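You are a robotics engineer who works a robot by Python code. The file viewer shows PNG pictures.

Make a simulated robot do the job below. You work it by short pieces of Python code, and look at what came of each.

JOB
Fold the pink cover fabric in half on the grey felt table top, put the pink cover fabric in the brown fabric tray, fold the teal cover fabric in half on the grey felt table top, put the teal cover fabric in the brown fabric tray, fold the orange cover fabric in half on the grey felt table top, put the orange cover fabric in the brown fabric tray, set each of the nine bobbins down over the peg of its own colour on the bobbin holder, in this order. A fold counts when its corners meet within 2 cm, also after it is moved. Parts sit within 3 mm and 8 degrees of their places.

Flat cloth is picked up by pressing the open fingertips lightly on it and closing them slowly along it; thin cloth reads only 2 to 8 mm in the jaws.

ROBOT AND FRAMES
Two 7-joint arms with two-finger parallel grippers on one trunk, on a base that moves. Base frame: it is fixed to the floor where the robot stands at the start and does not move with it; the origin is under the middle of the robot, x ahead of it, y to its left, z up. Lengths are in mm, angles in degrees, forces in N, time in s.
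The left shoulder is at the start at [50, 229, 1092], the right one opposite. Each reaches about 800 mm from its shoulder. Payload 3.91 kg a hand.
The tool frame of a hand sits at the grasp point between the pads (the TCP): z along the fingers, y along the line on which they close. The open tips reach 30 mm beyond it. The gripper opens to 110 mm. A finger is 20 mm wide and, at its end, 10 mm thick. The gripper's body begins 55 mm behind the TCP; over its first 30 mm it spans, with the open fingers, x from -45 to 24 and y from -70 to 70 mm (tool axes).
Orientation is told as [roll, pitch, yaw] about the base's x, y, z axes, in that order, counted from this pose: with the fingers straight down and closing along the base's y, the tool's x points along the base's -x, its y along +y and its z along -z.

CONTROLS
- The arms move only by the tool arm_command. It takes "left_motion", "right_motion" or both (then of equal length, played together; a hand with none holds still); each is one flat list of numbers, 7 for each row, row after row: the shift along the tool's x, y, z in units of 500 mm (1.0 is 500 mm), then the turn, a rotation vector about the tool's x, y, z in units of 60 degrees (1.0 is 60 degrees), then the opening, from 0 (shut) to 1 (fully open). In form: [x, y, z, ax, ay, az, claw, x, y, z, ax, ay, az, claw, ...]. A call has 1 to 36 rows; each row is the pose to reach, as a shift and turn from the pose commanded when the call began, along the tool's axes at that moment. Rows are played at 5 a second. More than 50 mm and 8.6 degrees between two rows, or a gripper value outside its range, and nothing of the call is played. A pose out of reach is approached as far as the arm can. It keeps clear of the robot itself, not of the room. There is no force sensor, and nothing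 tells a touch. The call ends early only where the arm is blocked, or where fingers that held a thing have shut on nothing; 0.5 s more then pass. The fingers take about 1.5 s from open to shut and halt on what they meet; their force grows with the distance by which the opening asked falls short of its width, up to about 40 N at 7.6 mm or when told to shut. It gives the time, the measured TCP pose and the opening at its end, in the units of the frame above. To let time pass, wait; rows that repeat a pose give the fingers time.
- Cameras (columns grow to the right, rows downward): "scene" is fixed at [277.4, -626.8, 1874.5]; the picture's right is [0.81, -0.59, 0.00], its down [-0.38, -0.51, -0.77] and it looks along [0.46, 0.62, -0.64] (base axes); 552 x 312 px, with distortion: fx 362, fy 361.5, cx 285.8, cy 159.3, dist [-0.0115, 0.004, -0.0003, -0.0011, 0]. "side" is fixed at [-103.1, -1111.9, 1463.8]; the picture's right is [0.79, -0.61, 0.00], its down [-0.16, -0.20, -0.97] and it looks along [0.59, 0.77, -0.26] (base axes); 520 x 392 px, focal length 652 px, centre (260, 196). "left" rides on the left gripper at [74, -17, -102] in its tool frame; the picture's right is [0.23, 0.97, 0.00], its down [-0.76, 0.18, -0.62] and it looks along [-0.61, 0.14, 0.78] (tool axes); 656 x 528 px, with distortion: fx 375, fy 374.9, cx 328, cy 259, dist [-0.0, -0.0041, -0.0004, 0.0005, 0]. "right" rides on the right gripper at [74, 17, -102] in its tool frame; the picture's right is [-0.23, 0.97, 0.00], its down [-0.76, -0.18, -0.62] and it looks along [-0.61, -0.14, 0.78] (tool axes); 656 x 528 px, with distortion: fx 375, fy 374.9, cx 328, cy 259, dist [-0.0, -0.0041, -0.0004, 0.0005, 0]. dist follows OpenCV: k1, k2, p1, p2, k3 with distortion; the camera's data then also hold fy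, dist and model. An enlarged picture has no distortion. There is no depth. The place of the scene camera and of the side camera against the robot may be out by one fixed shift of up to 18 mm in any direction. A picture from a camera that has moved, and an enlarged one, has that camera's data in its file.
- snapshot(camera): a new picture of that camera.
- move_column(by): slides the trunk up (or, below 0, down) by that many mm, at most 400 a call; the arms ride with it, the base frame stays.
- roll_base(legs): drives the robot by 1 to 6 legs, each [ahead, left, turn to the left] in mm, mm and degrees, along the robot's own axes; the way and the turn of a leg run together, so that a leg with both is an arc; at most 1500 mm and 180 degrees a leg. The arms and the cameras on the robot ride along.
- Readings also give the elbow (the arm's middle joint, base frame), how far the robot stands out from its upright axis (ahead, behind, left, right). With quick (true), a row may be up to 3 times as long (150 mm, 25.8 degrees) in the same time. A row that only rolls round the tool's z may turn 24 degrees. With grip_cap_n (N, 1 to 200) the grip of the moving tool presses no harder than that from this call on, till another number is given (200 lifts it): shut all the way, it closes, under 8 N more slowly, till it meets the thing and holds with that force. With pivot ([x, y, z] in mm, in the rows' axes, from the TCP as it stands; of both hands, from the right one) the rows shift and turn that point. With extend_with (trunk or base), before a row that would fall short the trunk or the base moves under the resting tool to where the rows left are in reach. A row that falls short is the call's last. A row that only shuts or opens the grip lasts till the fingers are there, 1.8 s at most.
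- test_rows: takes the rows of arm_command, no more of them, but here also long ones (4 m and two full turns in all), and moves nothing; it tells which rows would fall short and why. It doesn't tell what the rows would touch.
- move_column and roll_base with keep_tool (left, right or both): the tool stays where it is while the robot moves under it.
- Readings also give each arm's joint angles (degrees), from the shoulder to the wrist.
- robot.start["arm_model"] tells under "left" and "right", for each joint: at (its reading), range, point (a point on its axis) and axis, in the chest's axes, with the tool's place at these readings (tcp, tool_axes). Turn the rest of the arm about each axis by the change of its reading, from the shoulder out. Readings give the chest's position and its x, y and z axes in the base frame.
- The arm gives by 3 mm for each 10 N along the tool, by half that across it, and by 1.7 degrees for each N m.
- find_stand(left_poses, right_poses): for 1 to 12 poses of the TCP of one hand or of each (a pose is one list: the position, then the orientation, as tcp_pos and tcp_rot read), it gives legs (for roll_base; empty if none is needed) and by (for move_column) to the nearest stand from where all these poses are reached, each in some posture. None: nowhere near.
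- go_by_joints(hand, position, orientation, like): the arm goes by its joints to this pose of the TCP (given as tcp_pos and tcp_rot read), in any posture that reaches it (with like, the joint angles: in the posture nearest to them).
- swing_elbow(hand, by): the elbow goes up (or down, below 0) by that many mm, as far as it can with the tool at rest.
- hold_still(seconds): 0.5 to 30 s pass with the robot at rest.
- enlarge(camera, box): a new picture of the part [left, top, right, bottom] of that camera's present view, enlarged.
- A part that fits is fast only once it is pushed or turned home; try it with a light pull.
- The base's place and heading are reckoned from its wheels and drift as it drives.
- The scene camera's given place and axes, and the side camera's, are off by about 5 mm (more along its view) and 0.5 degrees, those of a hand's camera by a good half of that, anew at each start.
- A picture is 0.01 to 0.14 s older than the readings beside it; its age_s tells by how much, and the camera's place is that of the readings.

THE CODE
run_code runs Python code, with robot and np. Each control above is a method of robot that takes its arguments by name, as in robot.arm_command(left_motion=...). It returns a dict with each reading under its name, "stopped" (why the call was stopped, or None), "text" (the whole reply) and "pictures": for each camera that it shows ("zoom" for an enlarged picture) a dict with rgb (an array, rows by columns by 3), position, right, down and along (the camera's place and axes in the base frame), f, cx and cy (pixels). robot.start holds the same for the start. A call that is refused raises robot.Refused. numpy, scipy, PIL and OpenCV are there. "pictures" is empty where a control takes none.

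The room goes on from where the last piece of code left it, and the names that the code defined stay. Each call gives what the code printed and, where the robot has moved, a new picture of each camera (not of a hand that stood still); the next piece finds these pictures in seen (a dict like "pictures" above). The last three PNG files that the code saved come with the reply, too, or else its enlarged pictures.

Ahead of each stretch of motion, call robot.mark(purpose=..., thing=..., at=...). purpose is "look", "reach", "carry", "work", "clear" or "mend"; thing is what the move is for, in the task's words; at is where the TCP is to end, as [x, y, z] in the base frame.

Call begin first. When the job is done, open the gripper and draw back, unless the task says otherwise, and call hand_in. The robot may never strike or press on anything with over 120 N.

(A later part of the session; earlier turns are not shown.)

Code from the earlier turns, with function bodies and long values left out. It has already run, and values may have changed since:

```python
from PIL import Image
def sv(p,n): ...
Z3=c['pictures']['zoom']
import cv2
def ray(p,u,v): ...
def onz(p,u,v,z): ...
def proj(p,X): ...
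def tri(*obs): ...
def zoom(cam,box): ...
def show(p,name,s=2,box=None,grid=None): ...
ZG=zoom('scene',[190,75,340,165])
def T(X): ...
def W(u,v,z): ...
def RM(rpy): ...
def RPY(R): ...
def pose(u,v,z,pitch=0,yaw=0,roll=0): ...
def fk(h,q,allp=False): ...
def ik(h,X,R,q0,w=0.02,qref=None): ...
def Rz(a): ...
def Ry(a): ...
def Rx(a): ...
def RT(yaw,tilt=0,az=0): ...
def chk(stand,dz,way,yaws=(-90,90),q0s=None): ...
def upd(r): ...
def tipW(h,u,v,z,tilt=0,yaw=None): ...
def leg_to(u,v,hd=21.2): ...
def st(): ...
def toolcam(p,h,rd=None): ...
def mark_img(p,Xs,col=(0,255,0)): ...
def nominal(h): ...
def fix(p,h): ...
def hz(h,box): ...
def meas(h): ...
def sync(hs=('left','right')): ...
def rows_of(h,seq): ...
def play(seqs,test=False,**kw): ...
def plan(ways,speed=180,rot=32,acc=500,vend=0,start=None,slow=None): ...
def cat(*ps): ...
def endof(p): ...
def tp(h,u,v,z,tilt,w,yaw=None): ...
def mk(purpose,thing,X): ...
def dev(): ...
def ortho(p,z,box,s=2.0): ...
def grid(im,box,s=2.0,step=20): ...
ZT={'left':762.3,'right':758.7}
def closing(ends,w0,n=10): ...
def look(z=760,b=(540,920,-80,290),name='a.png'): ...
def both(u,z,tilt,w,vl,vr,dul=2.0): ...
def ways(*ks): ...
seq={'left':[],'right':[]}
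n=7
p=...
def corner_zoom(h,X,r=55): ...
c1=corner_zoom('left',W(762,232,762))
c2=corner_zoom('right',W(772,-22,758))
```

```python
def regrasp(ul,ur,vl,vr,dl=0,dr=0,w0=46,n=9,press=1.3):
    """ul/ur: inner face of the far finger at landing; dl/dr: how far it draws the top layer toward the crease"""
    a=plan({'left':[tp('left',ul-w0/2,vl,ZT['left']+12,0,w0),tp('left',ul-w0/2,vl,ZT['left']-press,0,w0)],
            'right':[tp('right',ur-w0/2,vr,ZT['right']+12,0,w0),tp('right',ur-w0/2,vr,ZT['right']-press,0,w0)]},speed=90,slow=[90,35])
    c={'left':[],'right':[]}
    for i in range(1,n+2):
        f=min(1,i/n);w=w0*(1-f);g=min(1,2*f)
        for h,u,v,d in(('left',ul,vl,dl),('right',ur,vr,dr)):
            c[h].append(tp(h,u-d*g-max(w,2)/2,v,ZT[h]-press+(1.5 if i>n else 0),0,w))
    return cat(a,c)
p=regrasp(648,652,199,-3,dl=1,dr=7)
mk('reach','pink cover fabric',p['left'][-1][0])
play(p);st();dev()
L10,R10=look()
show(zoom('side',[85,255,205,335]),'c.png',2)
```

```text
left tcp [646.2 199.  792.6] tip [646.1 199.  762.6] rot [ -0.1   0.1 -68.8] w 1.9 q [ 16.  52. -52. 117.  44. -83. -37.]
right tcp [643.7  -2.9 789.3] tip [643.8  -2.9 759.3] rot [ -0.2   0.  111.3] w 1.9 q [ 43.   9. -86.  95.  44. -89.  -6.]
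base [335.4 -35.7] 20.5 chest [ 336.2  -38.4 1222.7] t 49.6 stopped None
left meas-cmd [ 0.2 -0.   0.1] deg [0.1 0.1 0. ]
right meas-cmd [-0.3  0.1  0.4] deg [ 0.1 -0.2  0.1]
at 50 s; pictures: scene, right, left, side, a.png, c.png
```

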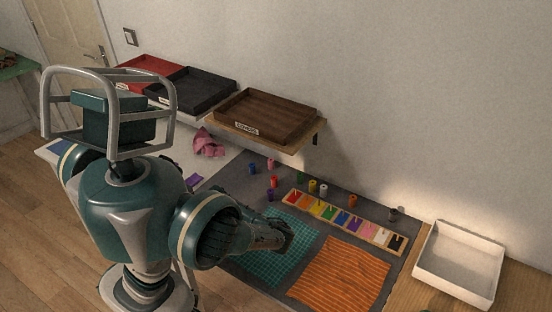

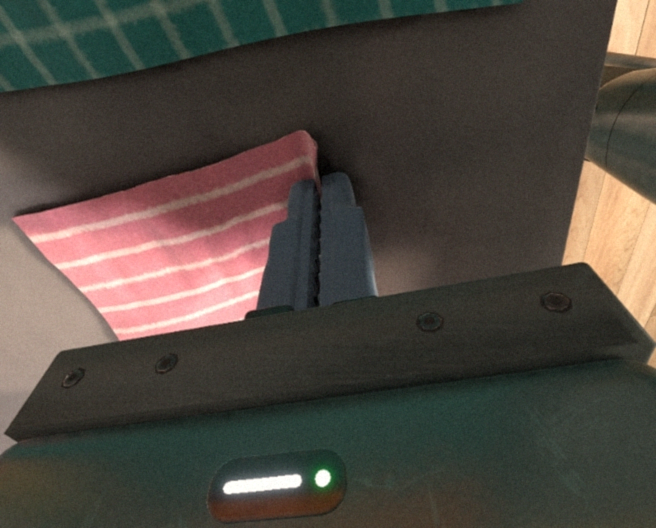

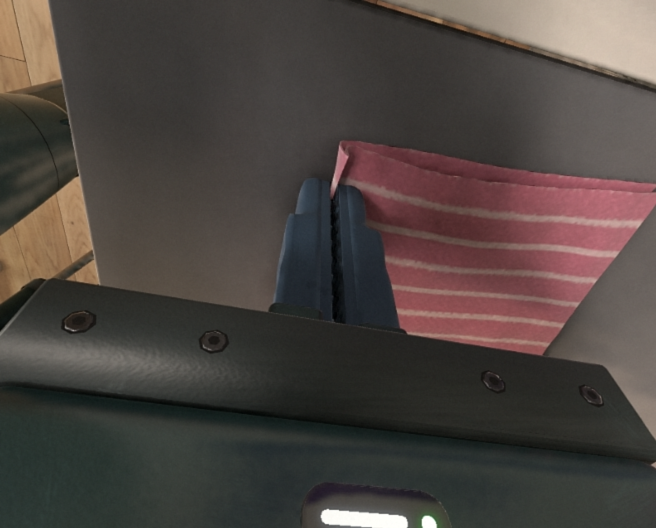

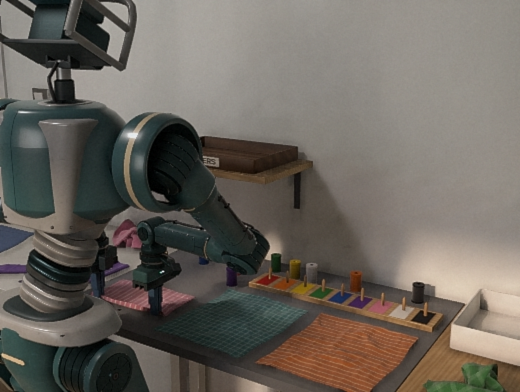

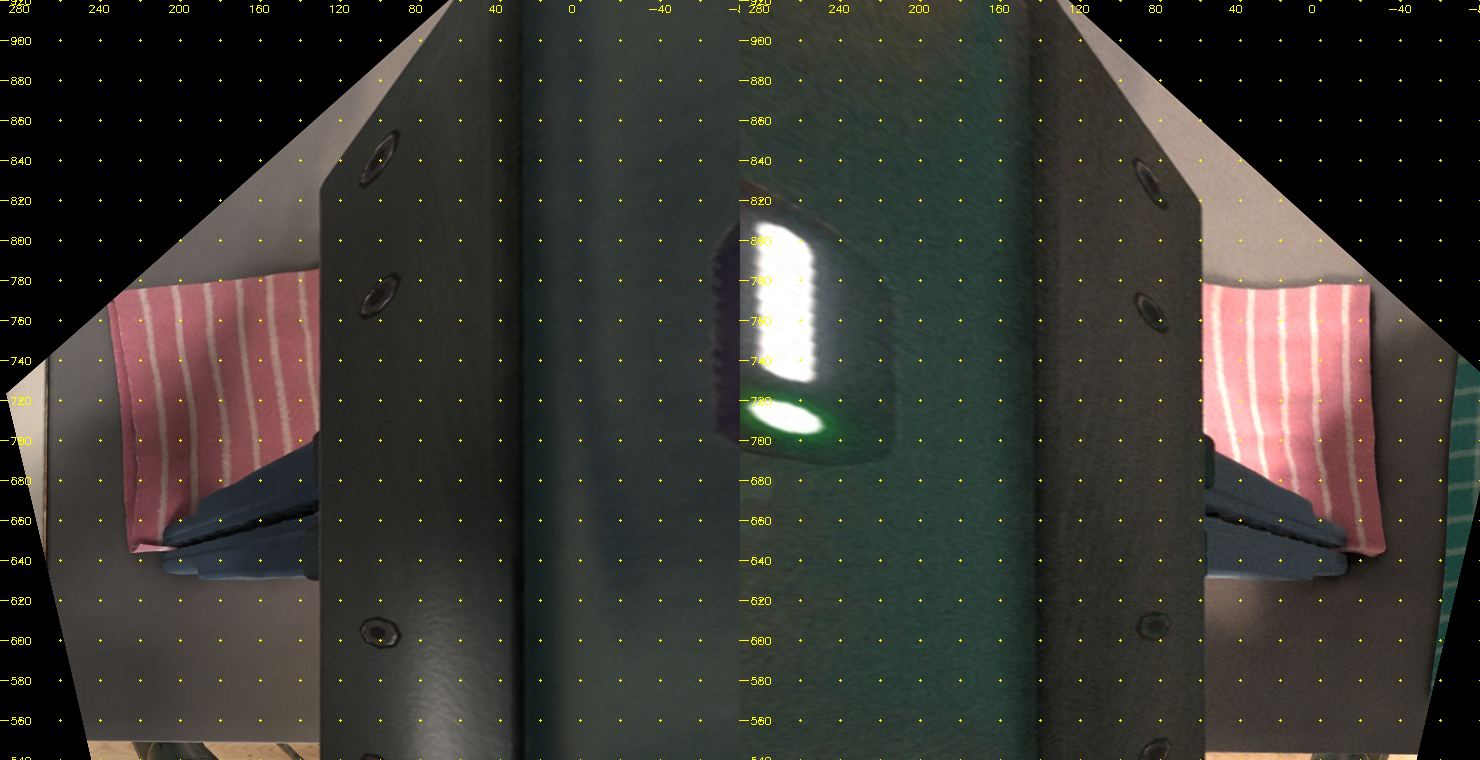

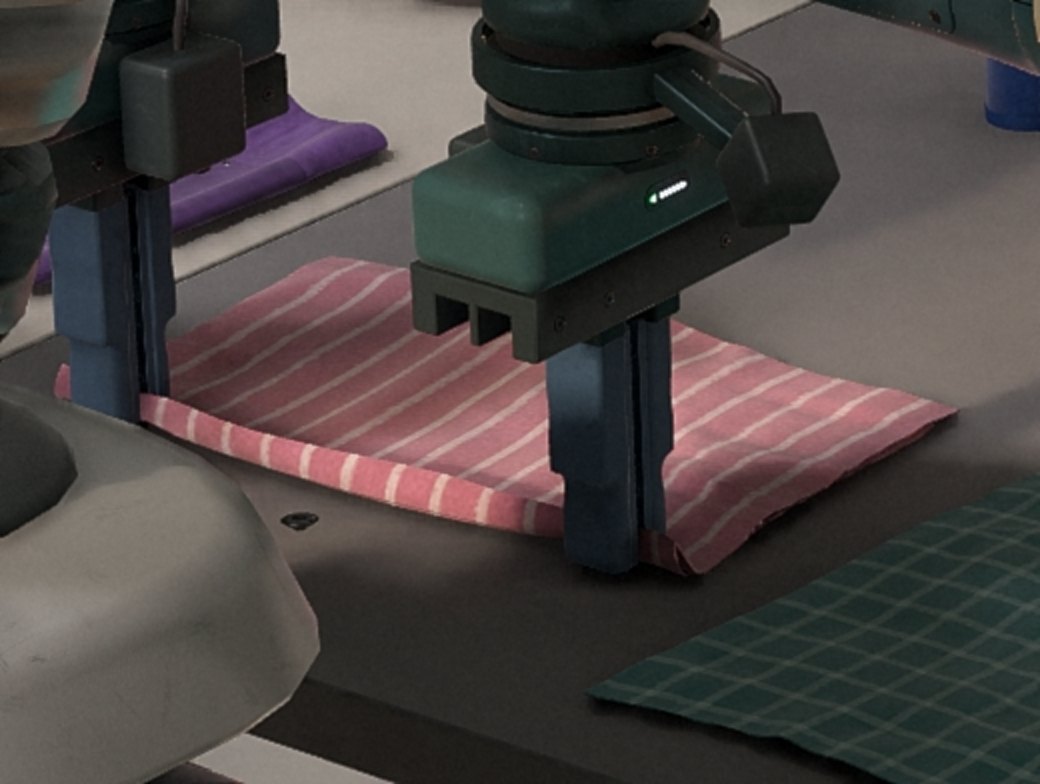

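```python
p=plan(ways(both(665,810,0,0,199,-3,1),both(725,905,12,0,196,-6,1),both(785,1090,33,0,165,-37,1),both(825,1290,52,0,130,-72,1)),speed=190,slow=[90,130,200,200])
print(len(p['left']))
r=play(p,test=True)
if 'every row' in r['text']:
    mk('carry','pink cover fabric',W(1000,30,1130))
    play(p);st();dev()
    show(zoom('side',[85,60,325,240]),'c.png',2)
```

```text
19
every row is in reach
left tcp [ 802.5  129.9 1311.2] tip [ 826.1  129.9 1292.6] rot [ 51.8   0.  -68.8] w 1.6 q [ 103.   44.  -60.  120.   66. -103.  -24.]
right tcp [ 800.9  -72.  1307.1] tip [ 824.6  -72.  1288.7] rot [-52.2   0.1 111.2] w 1.9 q [ 113.   21.  -74.  109.   65. -102.   -8.]
base [335.3 -35.8] 20.5 chest [ 336.2  -38.3 1222.8] t 53.8 stopped None
left meas-cmd [ 0.1 -0.1  0.4] deg [-0.1  0.2  0. ]
right meas-cmd [ 0.5  0.  -0.1] deg [-0.  -0.2  0. ]
at 54 s; pictures: scene, right, left, side, c.png
```

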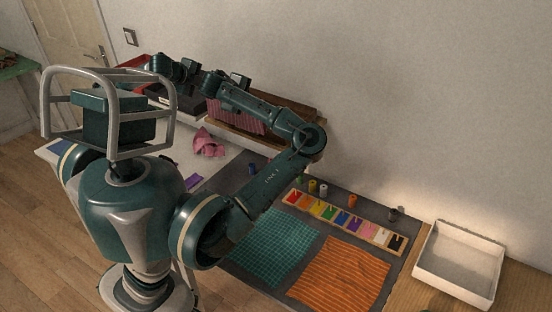

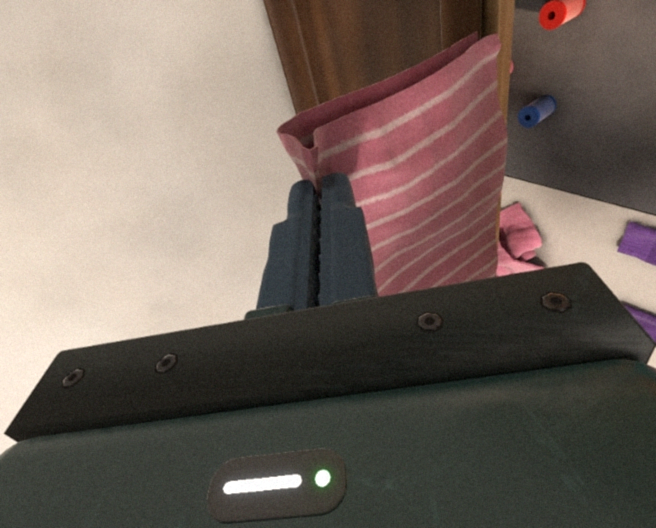

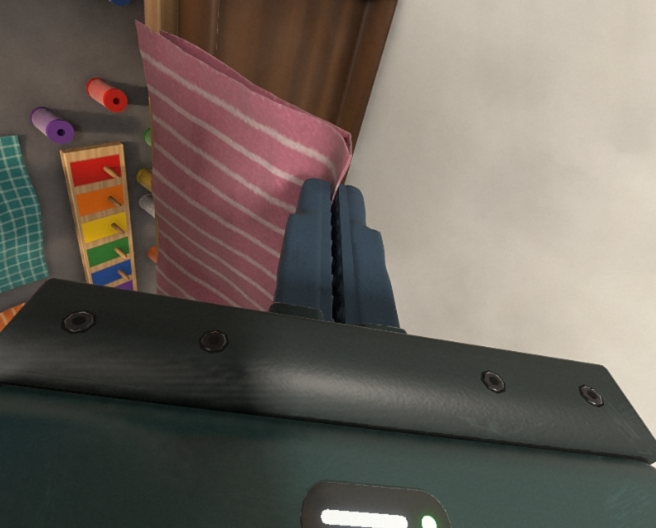

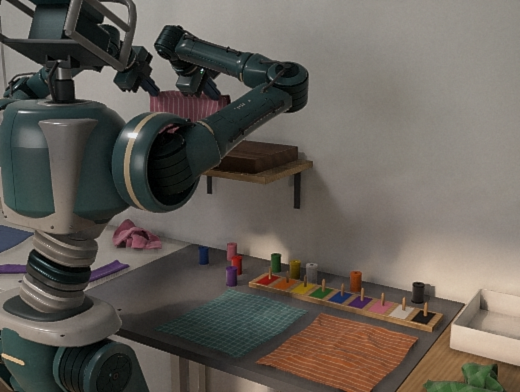

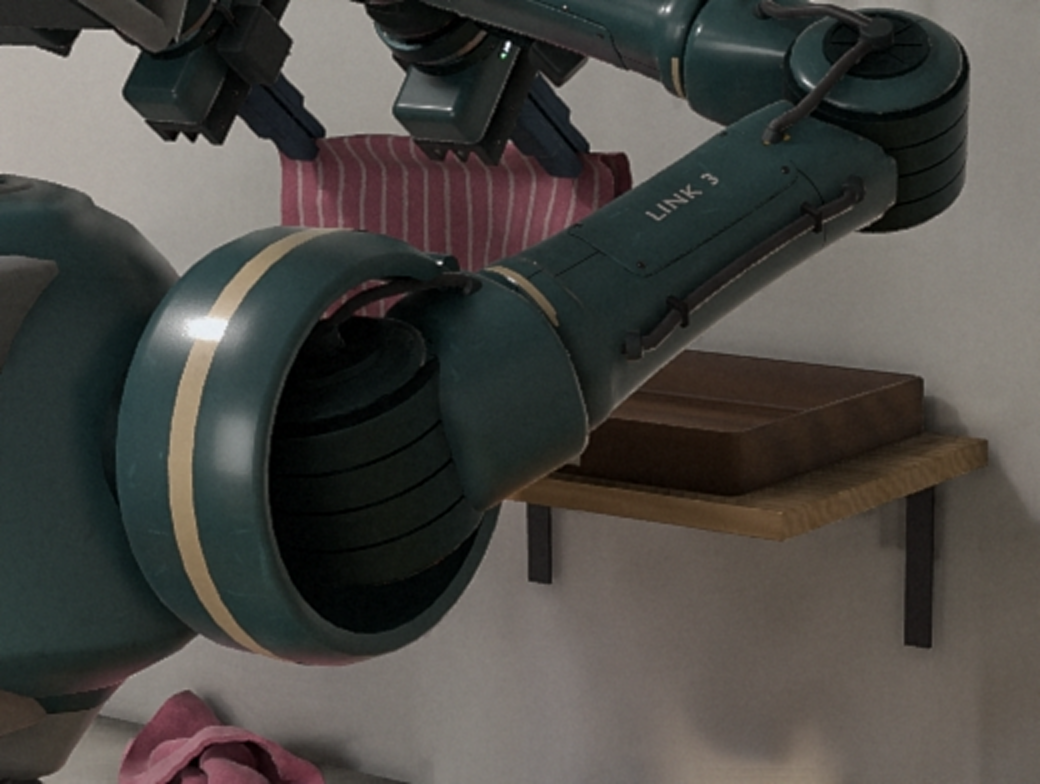

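```python
def lines(p,segs,col=(0,255,0),im=None):
    im=p['rgb'].copy() if im is None else im
    for A,B in segs:
        P=[A+(B-A)*t for t in np.linspace(0,1,25)]
        P=[proj(p,x) for x in P if (x-p['position'])@p['along']>30 and np.linalg.norm(np.cross(x-p['position'],p['along']))<1.6*((x-p['position'])@p['along'])]
        for q in P: cv2.circle(im,(int(round(q[0])),int(round(q[1]))),1,col,-1)
    return im
def rect(u0,u1,v0,v1,z):
    c=[W(u0,v0,z),W(u1,v0,z),W(u1,v1,z),W(u0,v1,z)];return [(c[i],c[(i+1)%4]) for i in range(4)]
Lt=hz('left',[120,0,420,240]);Rt=hz('right',[240,0,540,240])
ims=[]
for p_ in (Lt,Rt):
    im=lines(p_,rect(895,1131,-129,198,1125));im=lines(p_,rect(899,1127,-125,194,1090),(0,255,255),im);im=lines(p_,rect(884,1147,-171,240,1086),(255,255,0),im)
    ims.append(np.clip(im.astype(float)*1.3,0,255).astype(np.uint8))
Image.fromarray(np.hstack(ims)).save('a.png')
SL=fix(seen['left'],'left');SR=fix(seen['right'],'right')
```

```text
at 54 s; pictures: a.png
```

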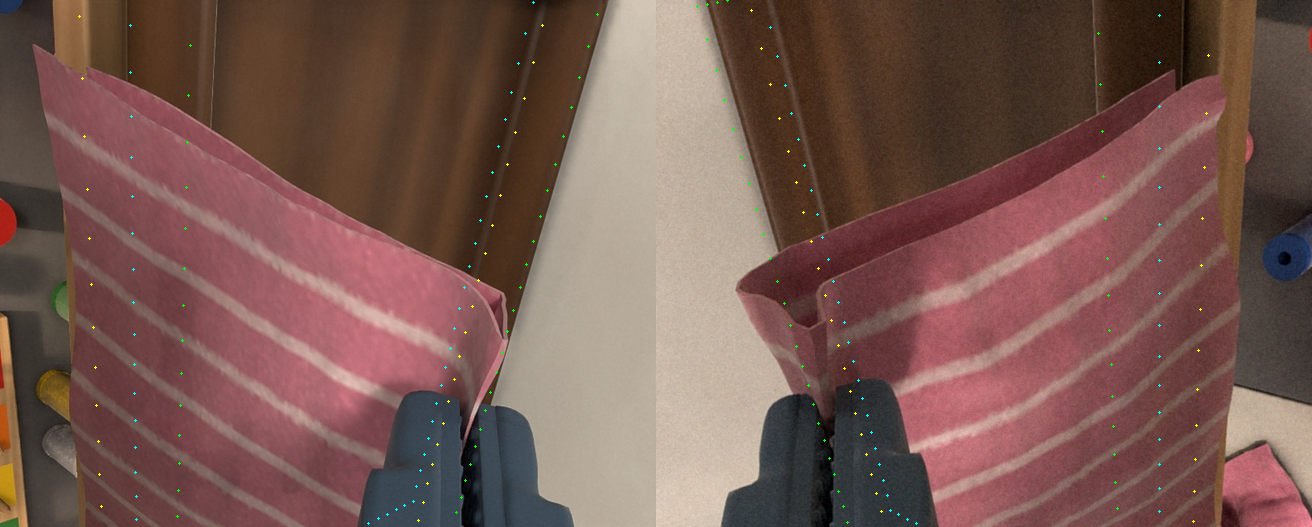

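```python
for nm,p_,px in (('left',Lt,[(214,50),(127,30),(592,50),(531,50)]),('right',Rt,[(440,50),(528,50),(66,50),(121,50)])):
    for zr in (1120,1125,1130,1135):
        print(nm,zr,'nearrim',T(onz(p_,*px[0],zr))[0].round(1),'nearbot',T(onz(p_,*px[1],zr-39))[0].round(1),'farrim',T(onz(p_,*px[2],zr))[0].round(1),'farfloor',T(onz(p_,*px[3],zr-35))[0].round(1))
print(robot.test_rows(left_motion=rows_of('left',[both(1095,1275,58,0,128,-74,1)['left']]),right_motion=rows_of('right',[both(1095,1275,58,0,128,-74,1)['right']]))['text'])
```

```text
left 1120 nearrim 908.2 nearbot 904.2 farrim 1144.9 farfloor 1143.9
left 1125 nearrim 904.1 nearbot 900.7 farrim 1135.8 farfloor 1136.0
left 1130 nearrim 900.0 nearbot 897.3 farrim 1126.8 farfloor 1128.2
left 1135 nearrim 895.9 nearbot 893.8 farrim 1117.8 farfloor 1120.3
right 1120 nearrim 900.0 nearbot 896.0 farrim 1128.1 farfloor 1133.8
right 1125 nearrim 895.9 nearbot 892.6 farrim 1119.2 farfloor 1125.9
right 1130 nearrim 891.8 nearbot 889.1 farrim 1110.3 farfloor 1118.1
right 1135 nearrim 887.7 nearbot 885.7 farrim 1101.4 farfloor 1110.2
every row is in reach
at 54 s; pictures: scene, side
```

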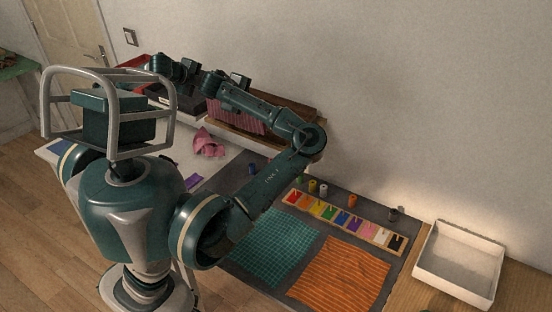

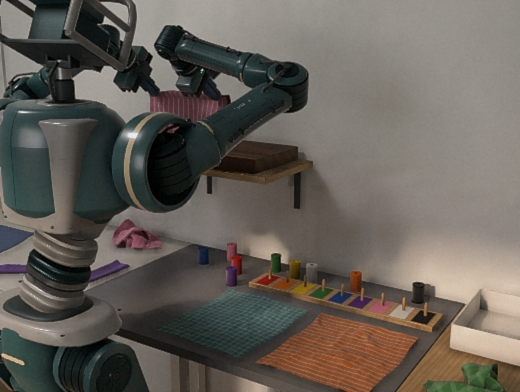

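```python
vl,vr=128,-74
p=plan(ways(both(960,1292,55,0,vl,vr),both(1075,1275,58,0,vl,vr),both(1100,1243,56,0,vl,vr),both(1088,1217,52,0,vl,vr),both(1062,1195,47,0,vl,vr),both(1010,1143,33,0,vl,vr),both(975,1108,23,0,vl,vr),both(964,1096,18,0,vl,vr)),speed=150,slow=[150,130,60,60,80,90,80,45],acc=300)
print(len(p['left']))
r=play(p,test=True)
if 'every row' in r['text']:
    mk('carry','pink cover fabric',p['left'][-1][0])
    play(p);st();dev()
    bt=(870,1160,-160,230)
    La,Ra=look(1090,bt)
    show(zoom('scene',[190,75,340,165]),'c.png',2)
```

```text
28
every row is in reach
left tcp [ 957.2  127.3 1129.7] tip [ 966.6  127.3 1101.2] rot [ 18.3   0.1 -68.8] w 1.6 q [ 88.  26. -69.  70.  69. -94. -50.]
right tcp [ 953.2  -74.  1125.6] tip [ 962.5  -74.  1097.1] rot [-18.    0.  111.1] w 1.9 q [ 93.   7. -78.  59.  72. -91. -41.]
base [335.4 -35.7] 20.5 chest [ 335.8  -38.4 1223.3] t 60.1 stopped None
left meas-cmd [ 0.5 -0.7  2.9] deg [ 0.2 -0.2 -0. ]
right meas-cmd [ 0.5 -0.   2.4] deg [ 0.  -0.  -0.1]
at 60 s; pictures: scene, right, left, side, a.png, c.png
```

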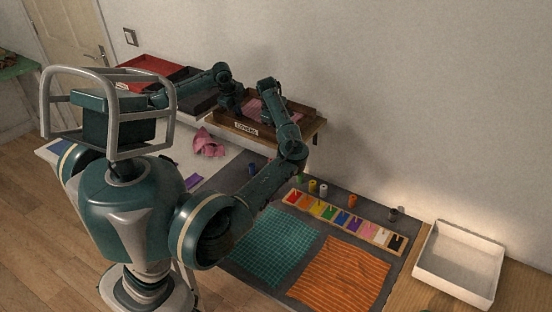

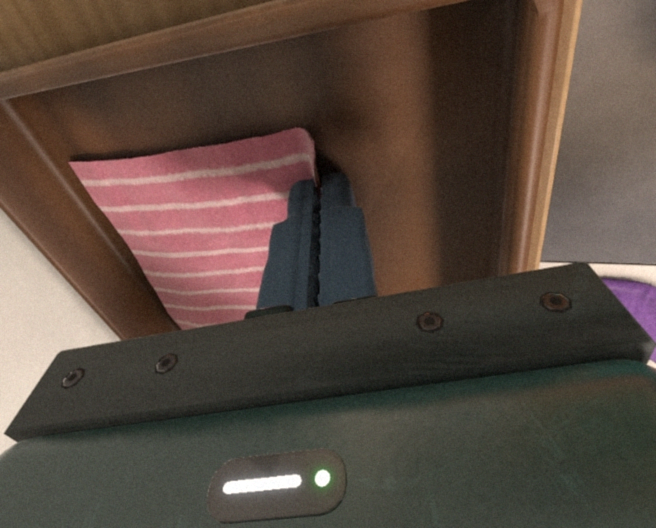

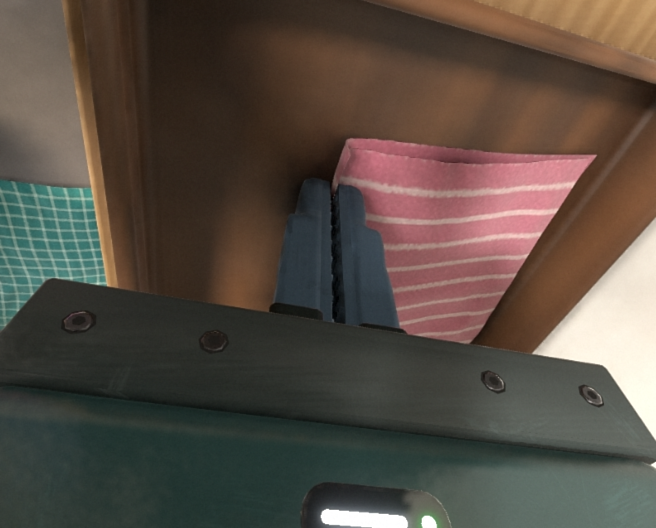

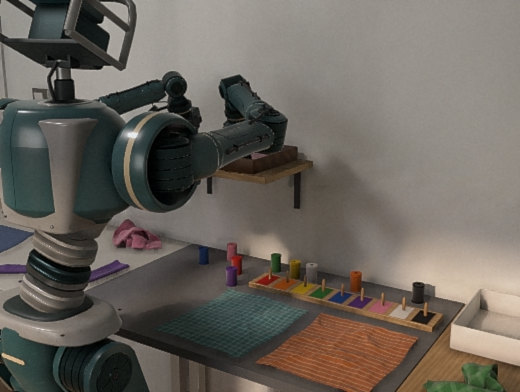

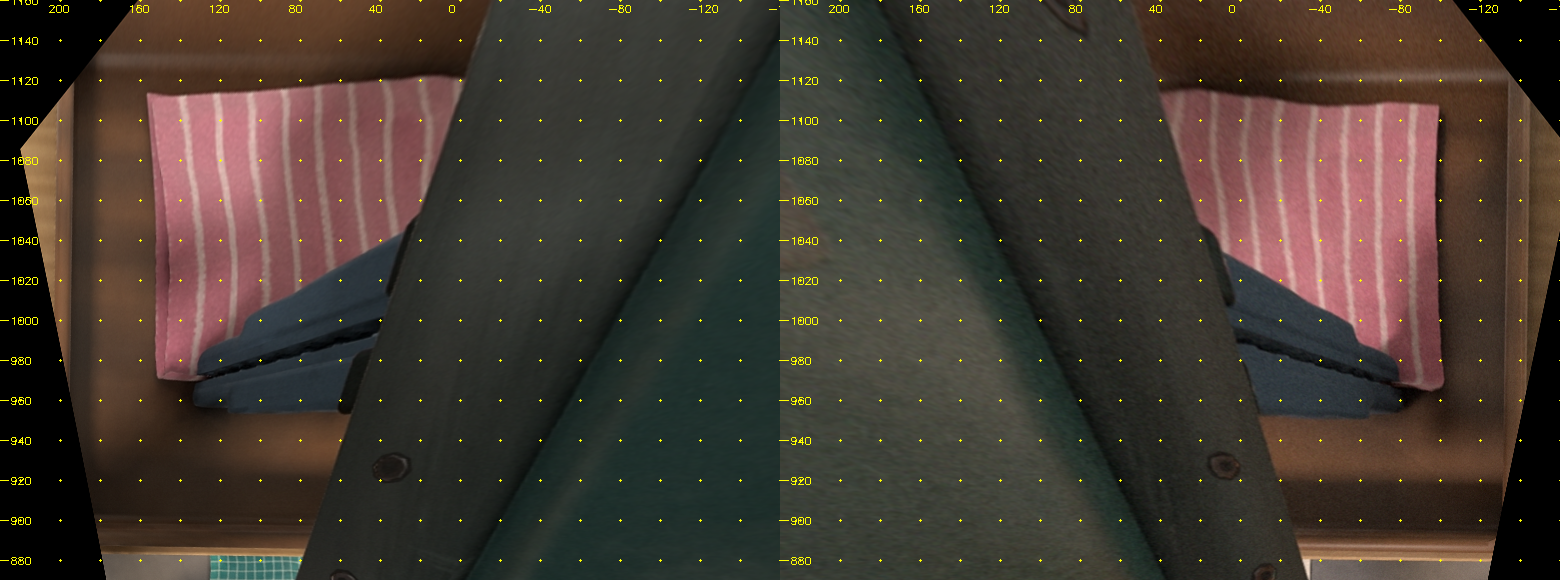

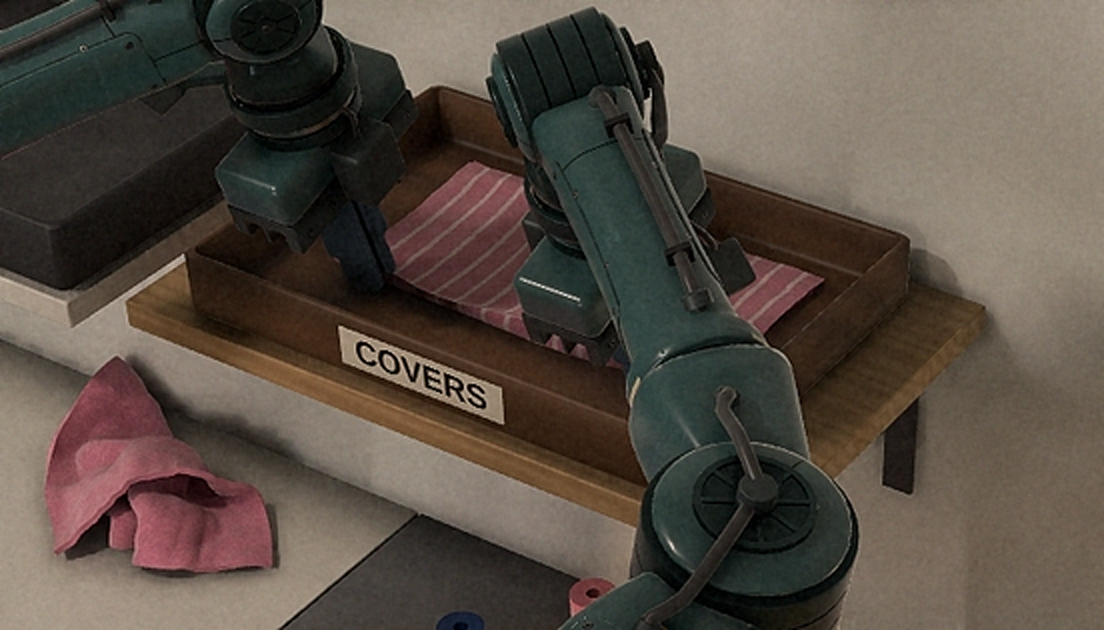

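```python
c1=corner_zoom('left',W(1102,152,1098),70);c2=corner_zoom('right',W(1098,-98,1095),70)
def br(im,g=1.3): return np.clip(im.astype(float)*g,0,255).astype(np.uint8)
Image.fromarray(br(np.hstack([c1['rgb'],c2['rgb']]))).save('b.png')
```

```text
at 60 s; pictures: b.png
```

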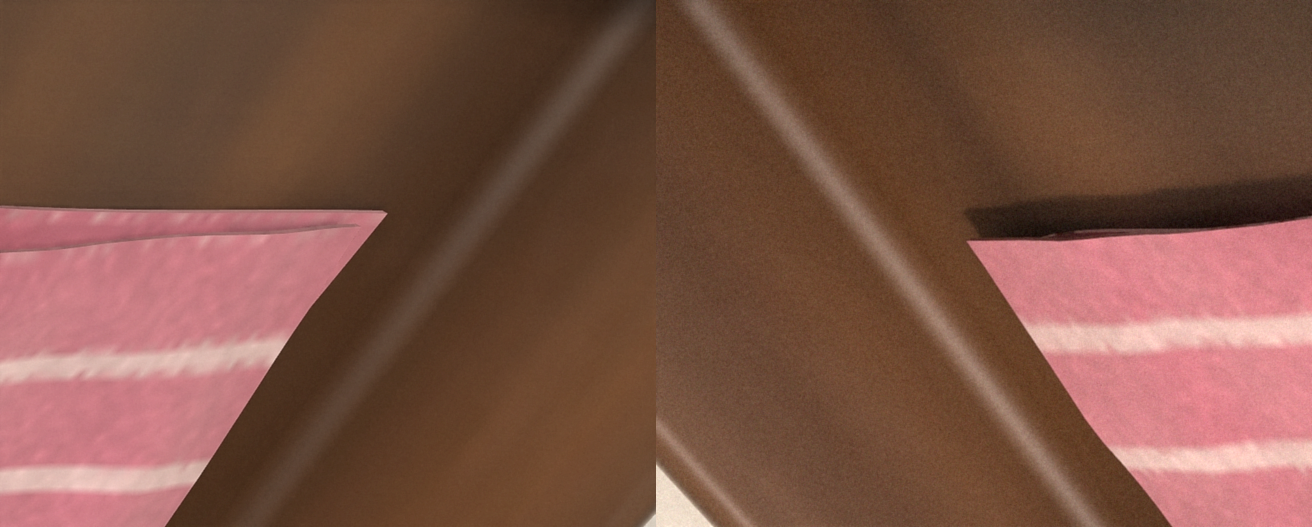

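```python
p=plan(ways(both(958,1101,18,14,vl,vr),both(954,1108,18,26,vl,vr),both(945,1160,20,40,vl,vr),both(930,1200,25,50,vl,vr)),speed=130,slow=[30,40,120,150])
mk('clear','pink cover fabric',p['left'][-1][0])
play(p);st();dev()
La,Ra=look(1097,bt)
c1=corner_zoom('left',W(1102,152,1098),55);c2=corner_zoom('right',W(1098,-98,1095),55)
Image.fromarray(br(np.hstack([c1['rgb'],c2['rgb']]))).save('b.png')
```

```text
left tcp [ 919.5  127.9 1229.6] tip [ 932.1  127.8 1202.4] rot [ 24.9   0.  -68.9] w 51.0 q [  96.   30.  -65.   81.   71. -102.  -44.]
right tcp [ 915.4  -74.7 1225.9] tip [ 928.1  -74.7 1198.7] rot [-25.    0.1 111.2] w 48.3 q [102.  12. -75.  71.  74. -97. -34.]
base [335.4 -35.8] 20.5 chest [ 336.3  -38.4 1222.9] t 62.3 stopped None
left meas-cmd [ 0.1 -0.1  0.1] deg [-0.   0.1 -0.1]
right meas-cmd [ 0.1 -0.7  0. ] deg [-0.1 -0.   0. ]
at 62 s; pictures: scene, right, left, side, a.png, b.png
```

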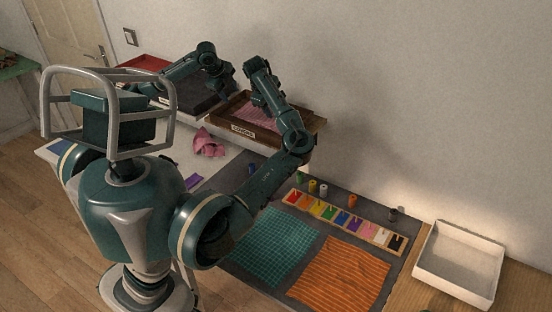

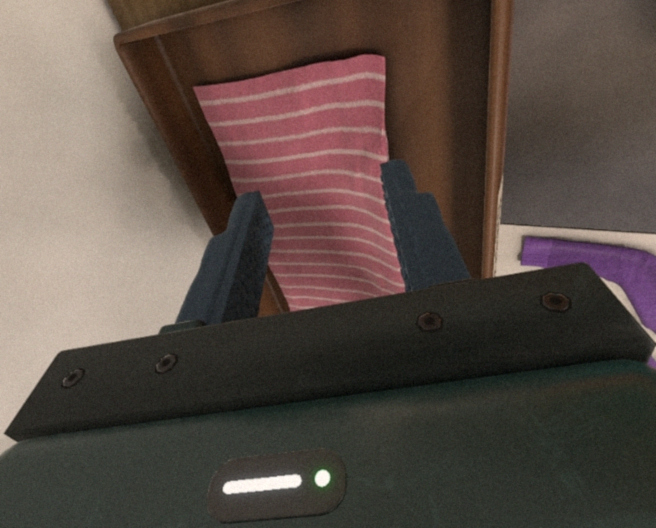

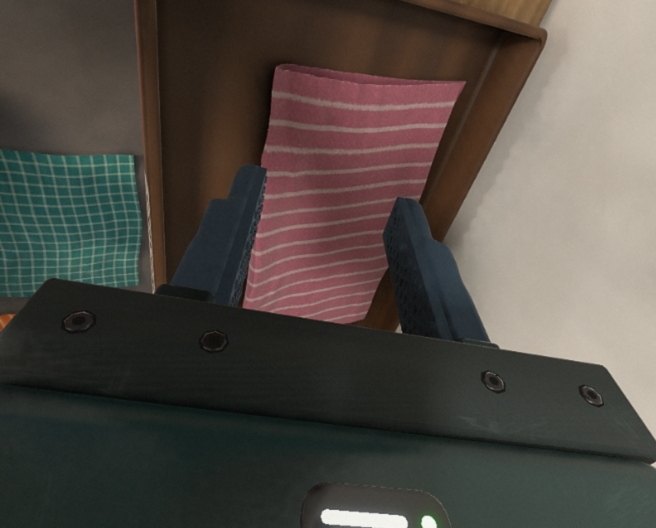

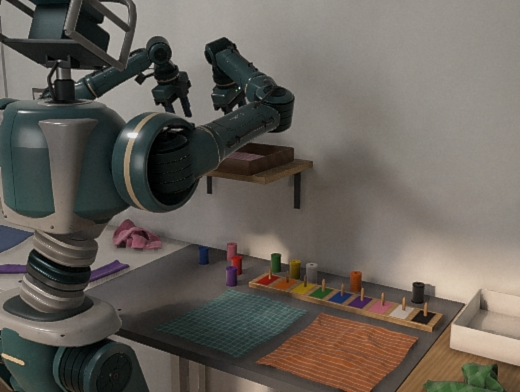

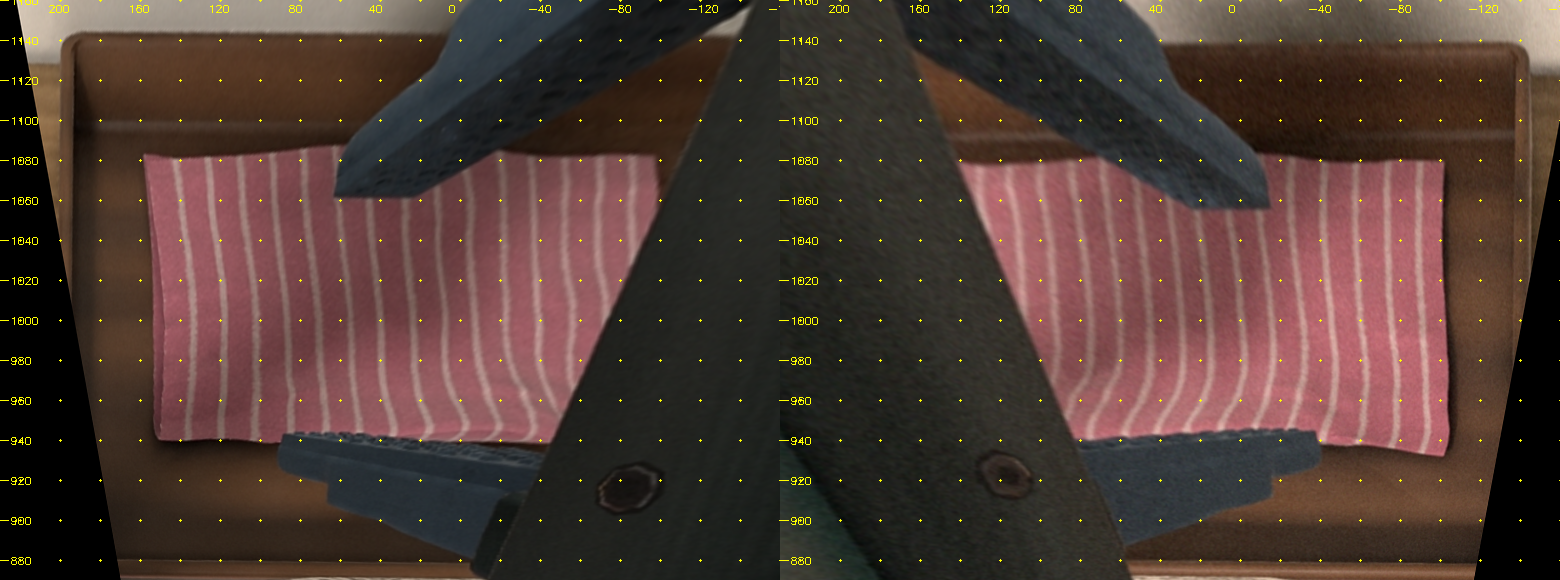

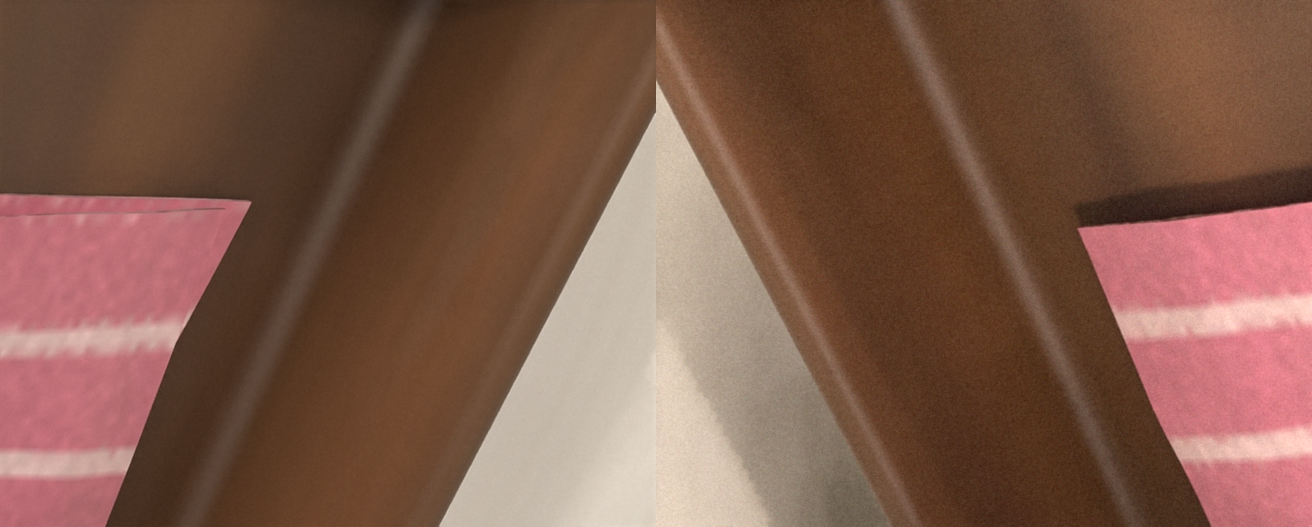

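```python
ZG2=zoom('scene',[190,75,340,165]);Z32=zoom('side',[120,110,330,220])
Image.fromarray(br(np.vstack([np.hstack([ZG['rgb'],ZG2['rgb']])]))).save('a.png')
Image.fromarray(br(np.vstack([np.hstack([Z3['rgb'],Z32['rgb']])]))).save('b.png')
```

```text
at 62 s; pictures: a.png, b.png
```

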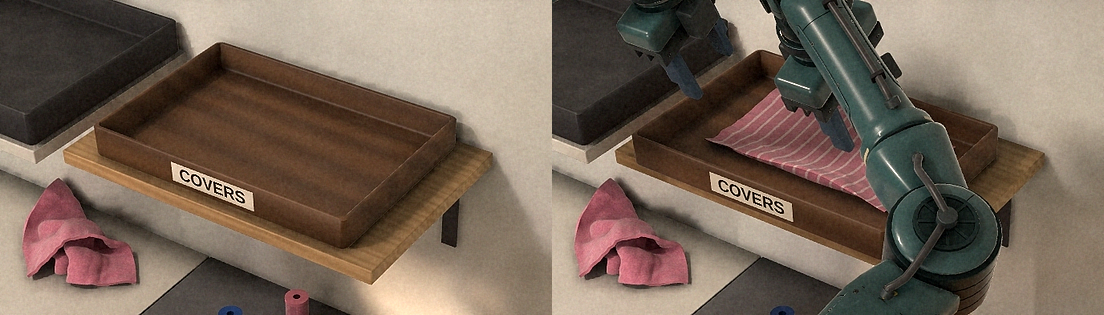

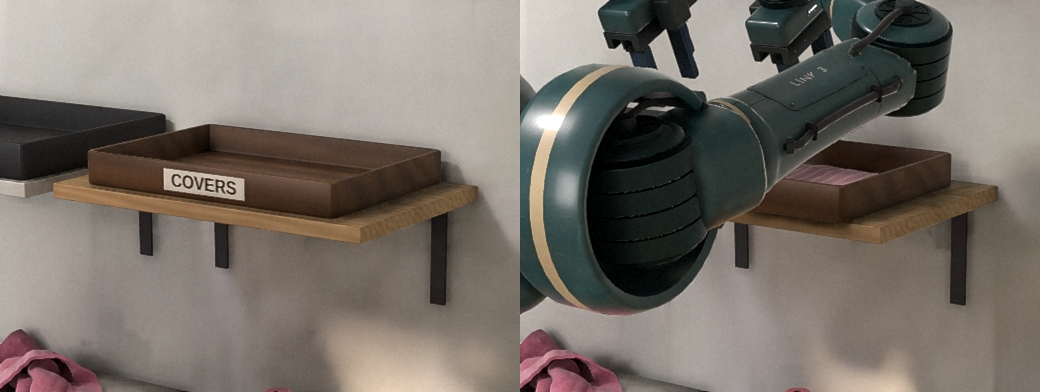

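```python
for nm,a,b_ in (('nearL',(95,125),(633-552,135)),('farL',(220,42),(760-552,50)),('farR',(456,117),(998-552,126))):
    A=T(onz(ZG,*a,1123));B=T(onz(ZG2,*b_,1123));print(nm,A,B,B-A)
```

```text
nearL [ 898.9  200.6 1123. ] [ 874.9  199.8 1123. ] [-24.   -0.7   0. ]
farL [1127.4  198.3 1123. ] [1103.4  198.5 1123. ] [-24.1   0.2   0. ]
farR [1129.6 -131.2 1123. ] [1106.9 -130.9 1123. ] [-22.7   0.3   0. ]
at 62 s; pictures: none, as the robot has not moved
```

```python
p=plan(ways(both(865,1178,25,50,vl,vr),both(832,1125,25,50,vl,vr),both(834,1096,25,50,vl,vr),both(850,1094,25,50,vl,vr),both(867,1094,25,50,vl,vr)),speed=130,slow=[130,110,70,35,25],acc=350)
r=play(p,test=True)
if 'every row' in r['text']:
    mk('mend','brown fabric tray',p['left'][-1][0])
    play(p);st();dev()
    p=plan(ways(both(815,1085,25,52,110,-92),both(765,1000,17,56,30,-170),both(725,880,0,60,-80,-280)),speed=200)
    r=play(p,test=True)
    if 'every row' in r['text']:
        mk('reach','teal cover fabric',p['left'][-1][0])
        play(p);st();dev()
        bb=(540,920,-360,0)
        Lb,Rb=look(760,bb)
        ZG2=zoom('scene',[190,75,340,165]);Image.fromarray(br(np.hstack([ZG['rgb'],ZG2['rgb']]))).save('b.png')
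```

```text
every row is in reach
left tcp [ 855.9  127.5 1123. ] tip [ 868.6  127.5 1095.8] rot [ 24.9   0.1 -68.9] w 51.0 q [ 85.  41. -71. 106.  68. -94. -30.]
right tcp [ 852.2  -74.4 1120.4] tip [ 864.8  -74.5 1093.2] rot [-25.    0.2 111.2] w 51.3 q [ 92.  20. -80.  96.  68. -94. -17.]
base [335.4 -35.8] 20.5 chest [ 336.1  -38.3 1228.1] t 65.8 stopped None
left meas-cmd [-0.4 -0.5 -0.5] deg [ 0.1  0.1 -0.1]
right meas-cmd [-0.2 -0.4  0.5] deg [-0.2 -0.1  0. ]
every row is in reach
left tcp [726.6 -80.6 911.9] tip [726.7 -80.5 881.9] rot [  0.1   0.2 -69. ] w 60.2 q [ 65.   8. -85.  92.  65. -92.  -8.]
right tcp [ 722.8 -280.1  909. ] tip [ 722.8 -280.2  879. ] rot [  0.1   0.2 111.4] w 58.9 q [ 68.  58. -89. 115.  72. -79. -32.]
base [335.3 -35.8] 20.5 chest [ 336.3  -38.3 1229.2] t 68.5 stopped None
left meas-cmd [-0.4 -0.6 -0.4] deg [ 0.2 -0.  -0.2]
right meas-cmd [-0.2 -0.1  0.3] deg [-0.2  0.   0.2]
at 68 s; pictures: scene, right, left, side, a.png, b.png
```

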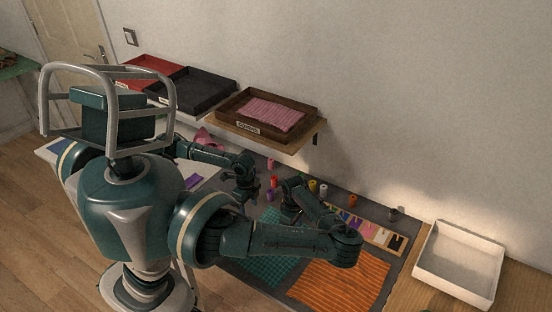

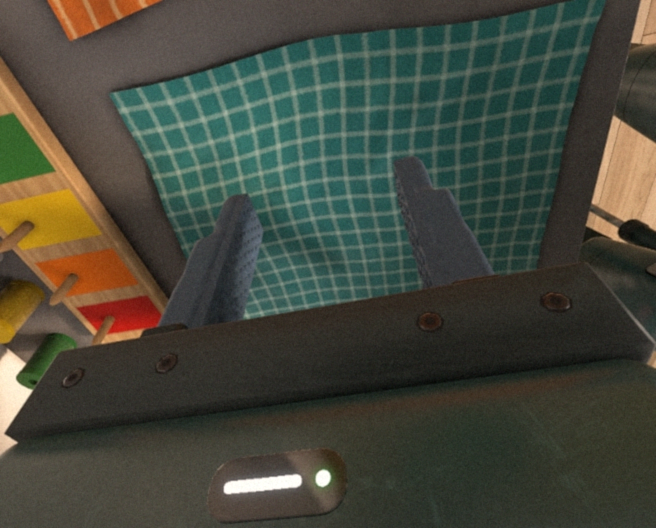

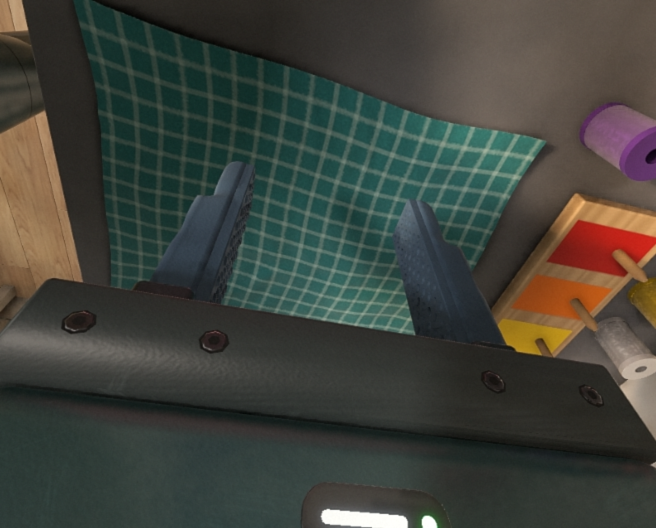

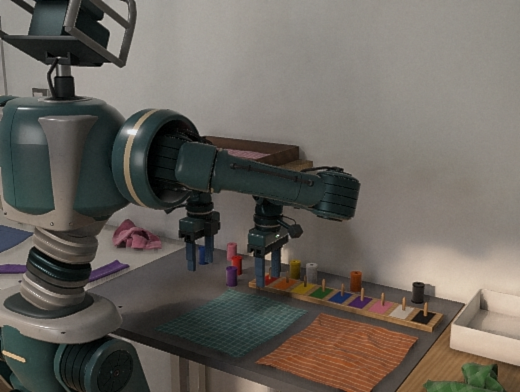

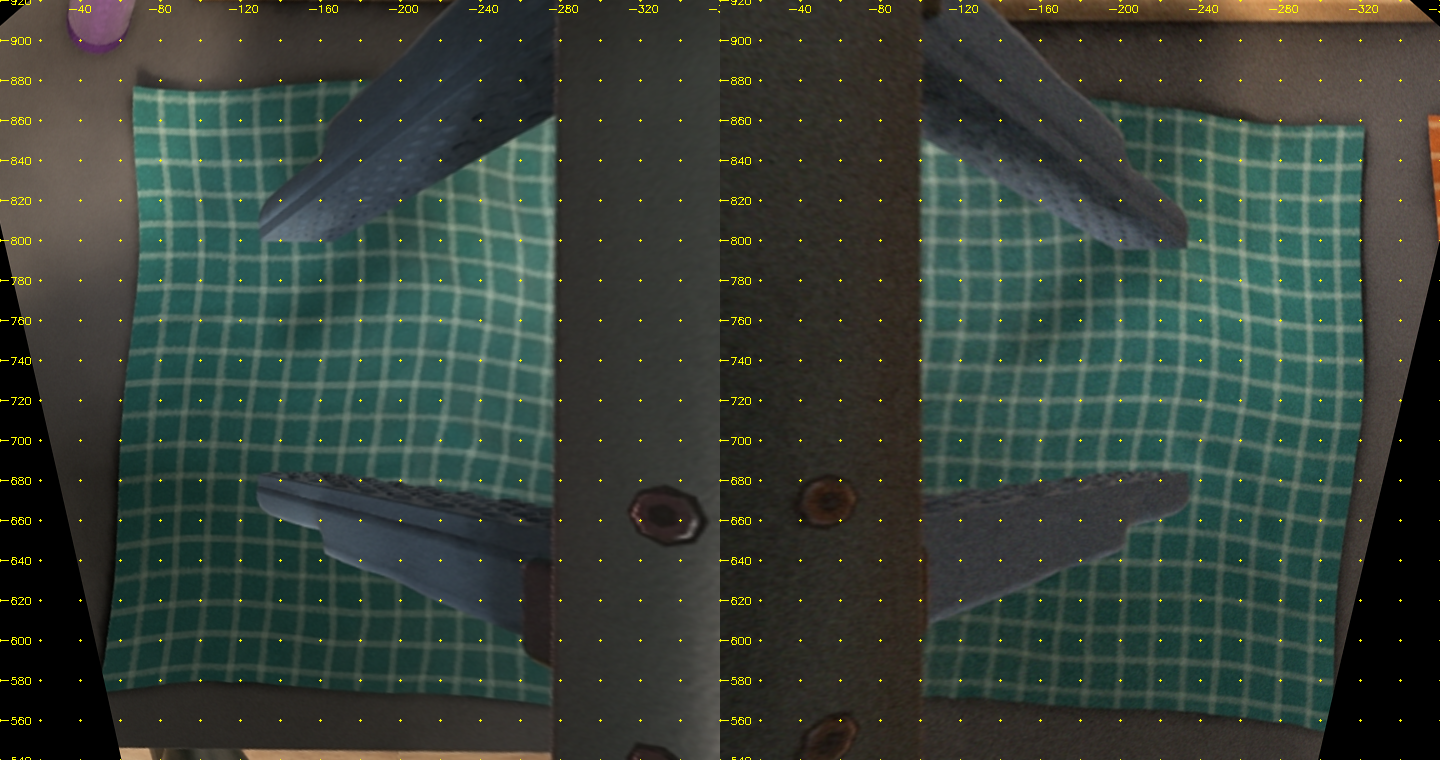

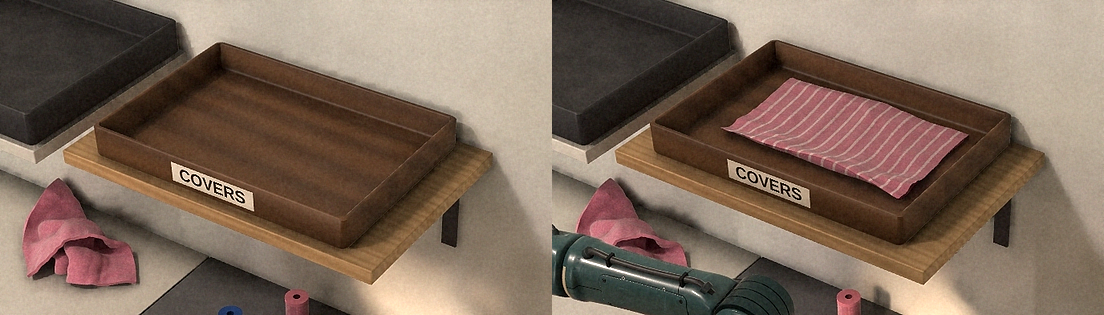

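```python
def tipz(h):
    X,R=meas(h);return (X+30*R[:,2])[2]
def pinch(h,u,v,w0,yaw,zc,press=2.3,other=None,n=10):
    seq=[tp(h,u,v+0.25*i*(1 if h=='left' else -1),zc-press+0.08*i,0,max(0,w0*(1-i/n)),yaw) for i in range(1,n+2)]
    return {h:seq}
yl,yr=-93,87
p=plan({'left':[tp('left',726,-90,815,0,60,yl),tp('left',726,-90,800,0,60,yl)],'right':[tp('right',709,-292,775,0,58,yr),tp('right',709,-292,755.5,0,58,yr)]},speed=130,slow=[130,35])
mk('reach','teal cover fabric',p['right'][-1][0])
play(p);dev();zc=tipz('right');print('contact',zc)
if zc>756.3:
    ZT['right']=zc
    play(pinch('right',709,-292,58,yr,zc));st();dev()
Lb,Rb=look(760,bb);show(zoom('side',[145,260,325,370]),'c.png',2)
```

```text
left meas-cmd [-0.7 -0.1  0.3] deg [0.2 0.2 0.2]
right meas-cmd [ 0.1 -0.1  4.2] deg [-0.3  0.2  0.1]
contact 759.7005940003381
left tcp [725.4 -89.9 829.8] tip [725.3 -89.8 799.8] rot [ -0.1   0.2 -71.6] w 60.2 q [ 59.   5. -91.  82.  60. -83. -14.]
right tcp [ 708.2 -293.8  789.8] tip [ 708.  -293.8  759.8] rot [  0.3   0.  108.2] w 1.9 q [ 56.  54. -95. 103.  61. -65. -31.]
base [335.3 -35.8] 20.5 chest [ 335.8  -38.2 1229. ] t 74.4 stopped None
left meas-cmd [-0.6  0.1 -0.2] deg [0.2 0.2 0.2]
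right meas-cmd [-0.8  1.   1.5] deg [-0.1  0.3  0. ]
at 76 s; pictures: scene, right, left, side, a.png, c.png
```

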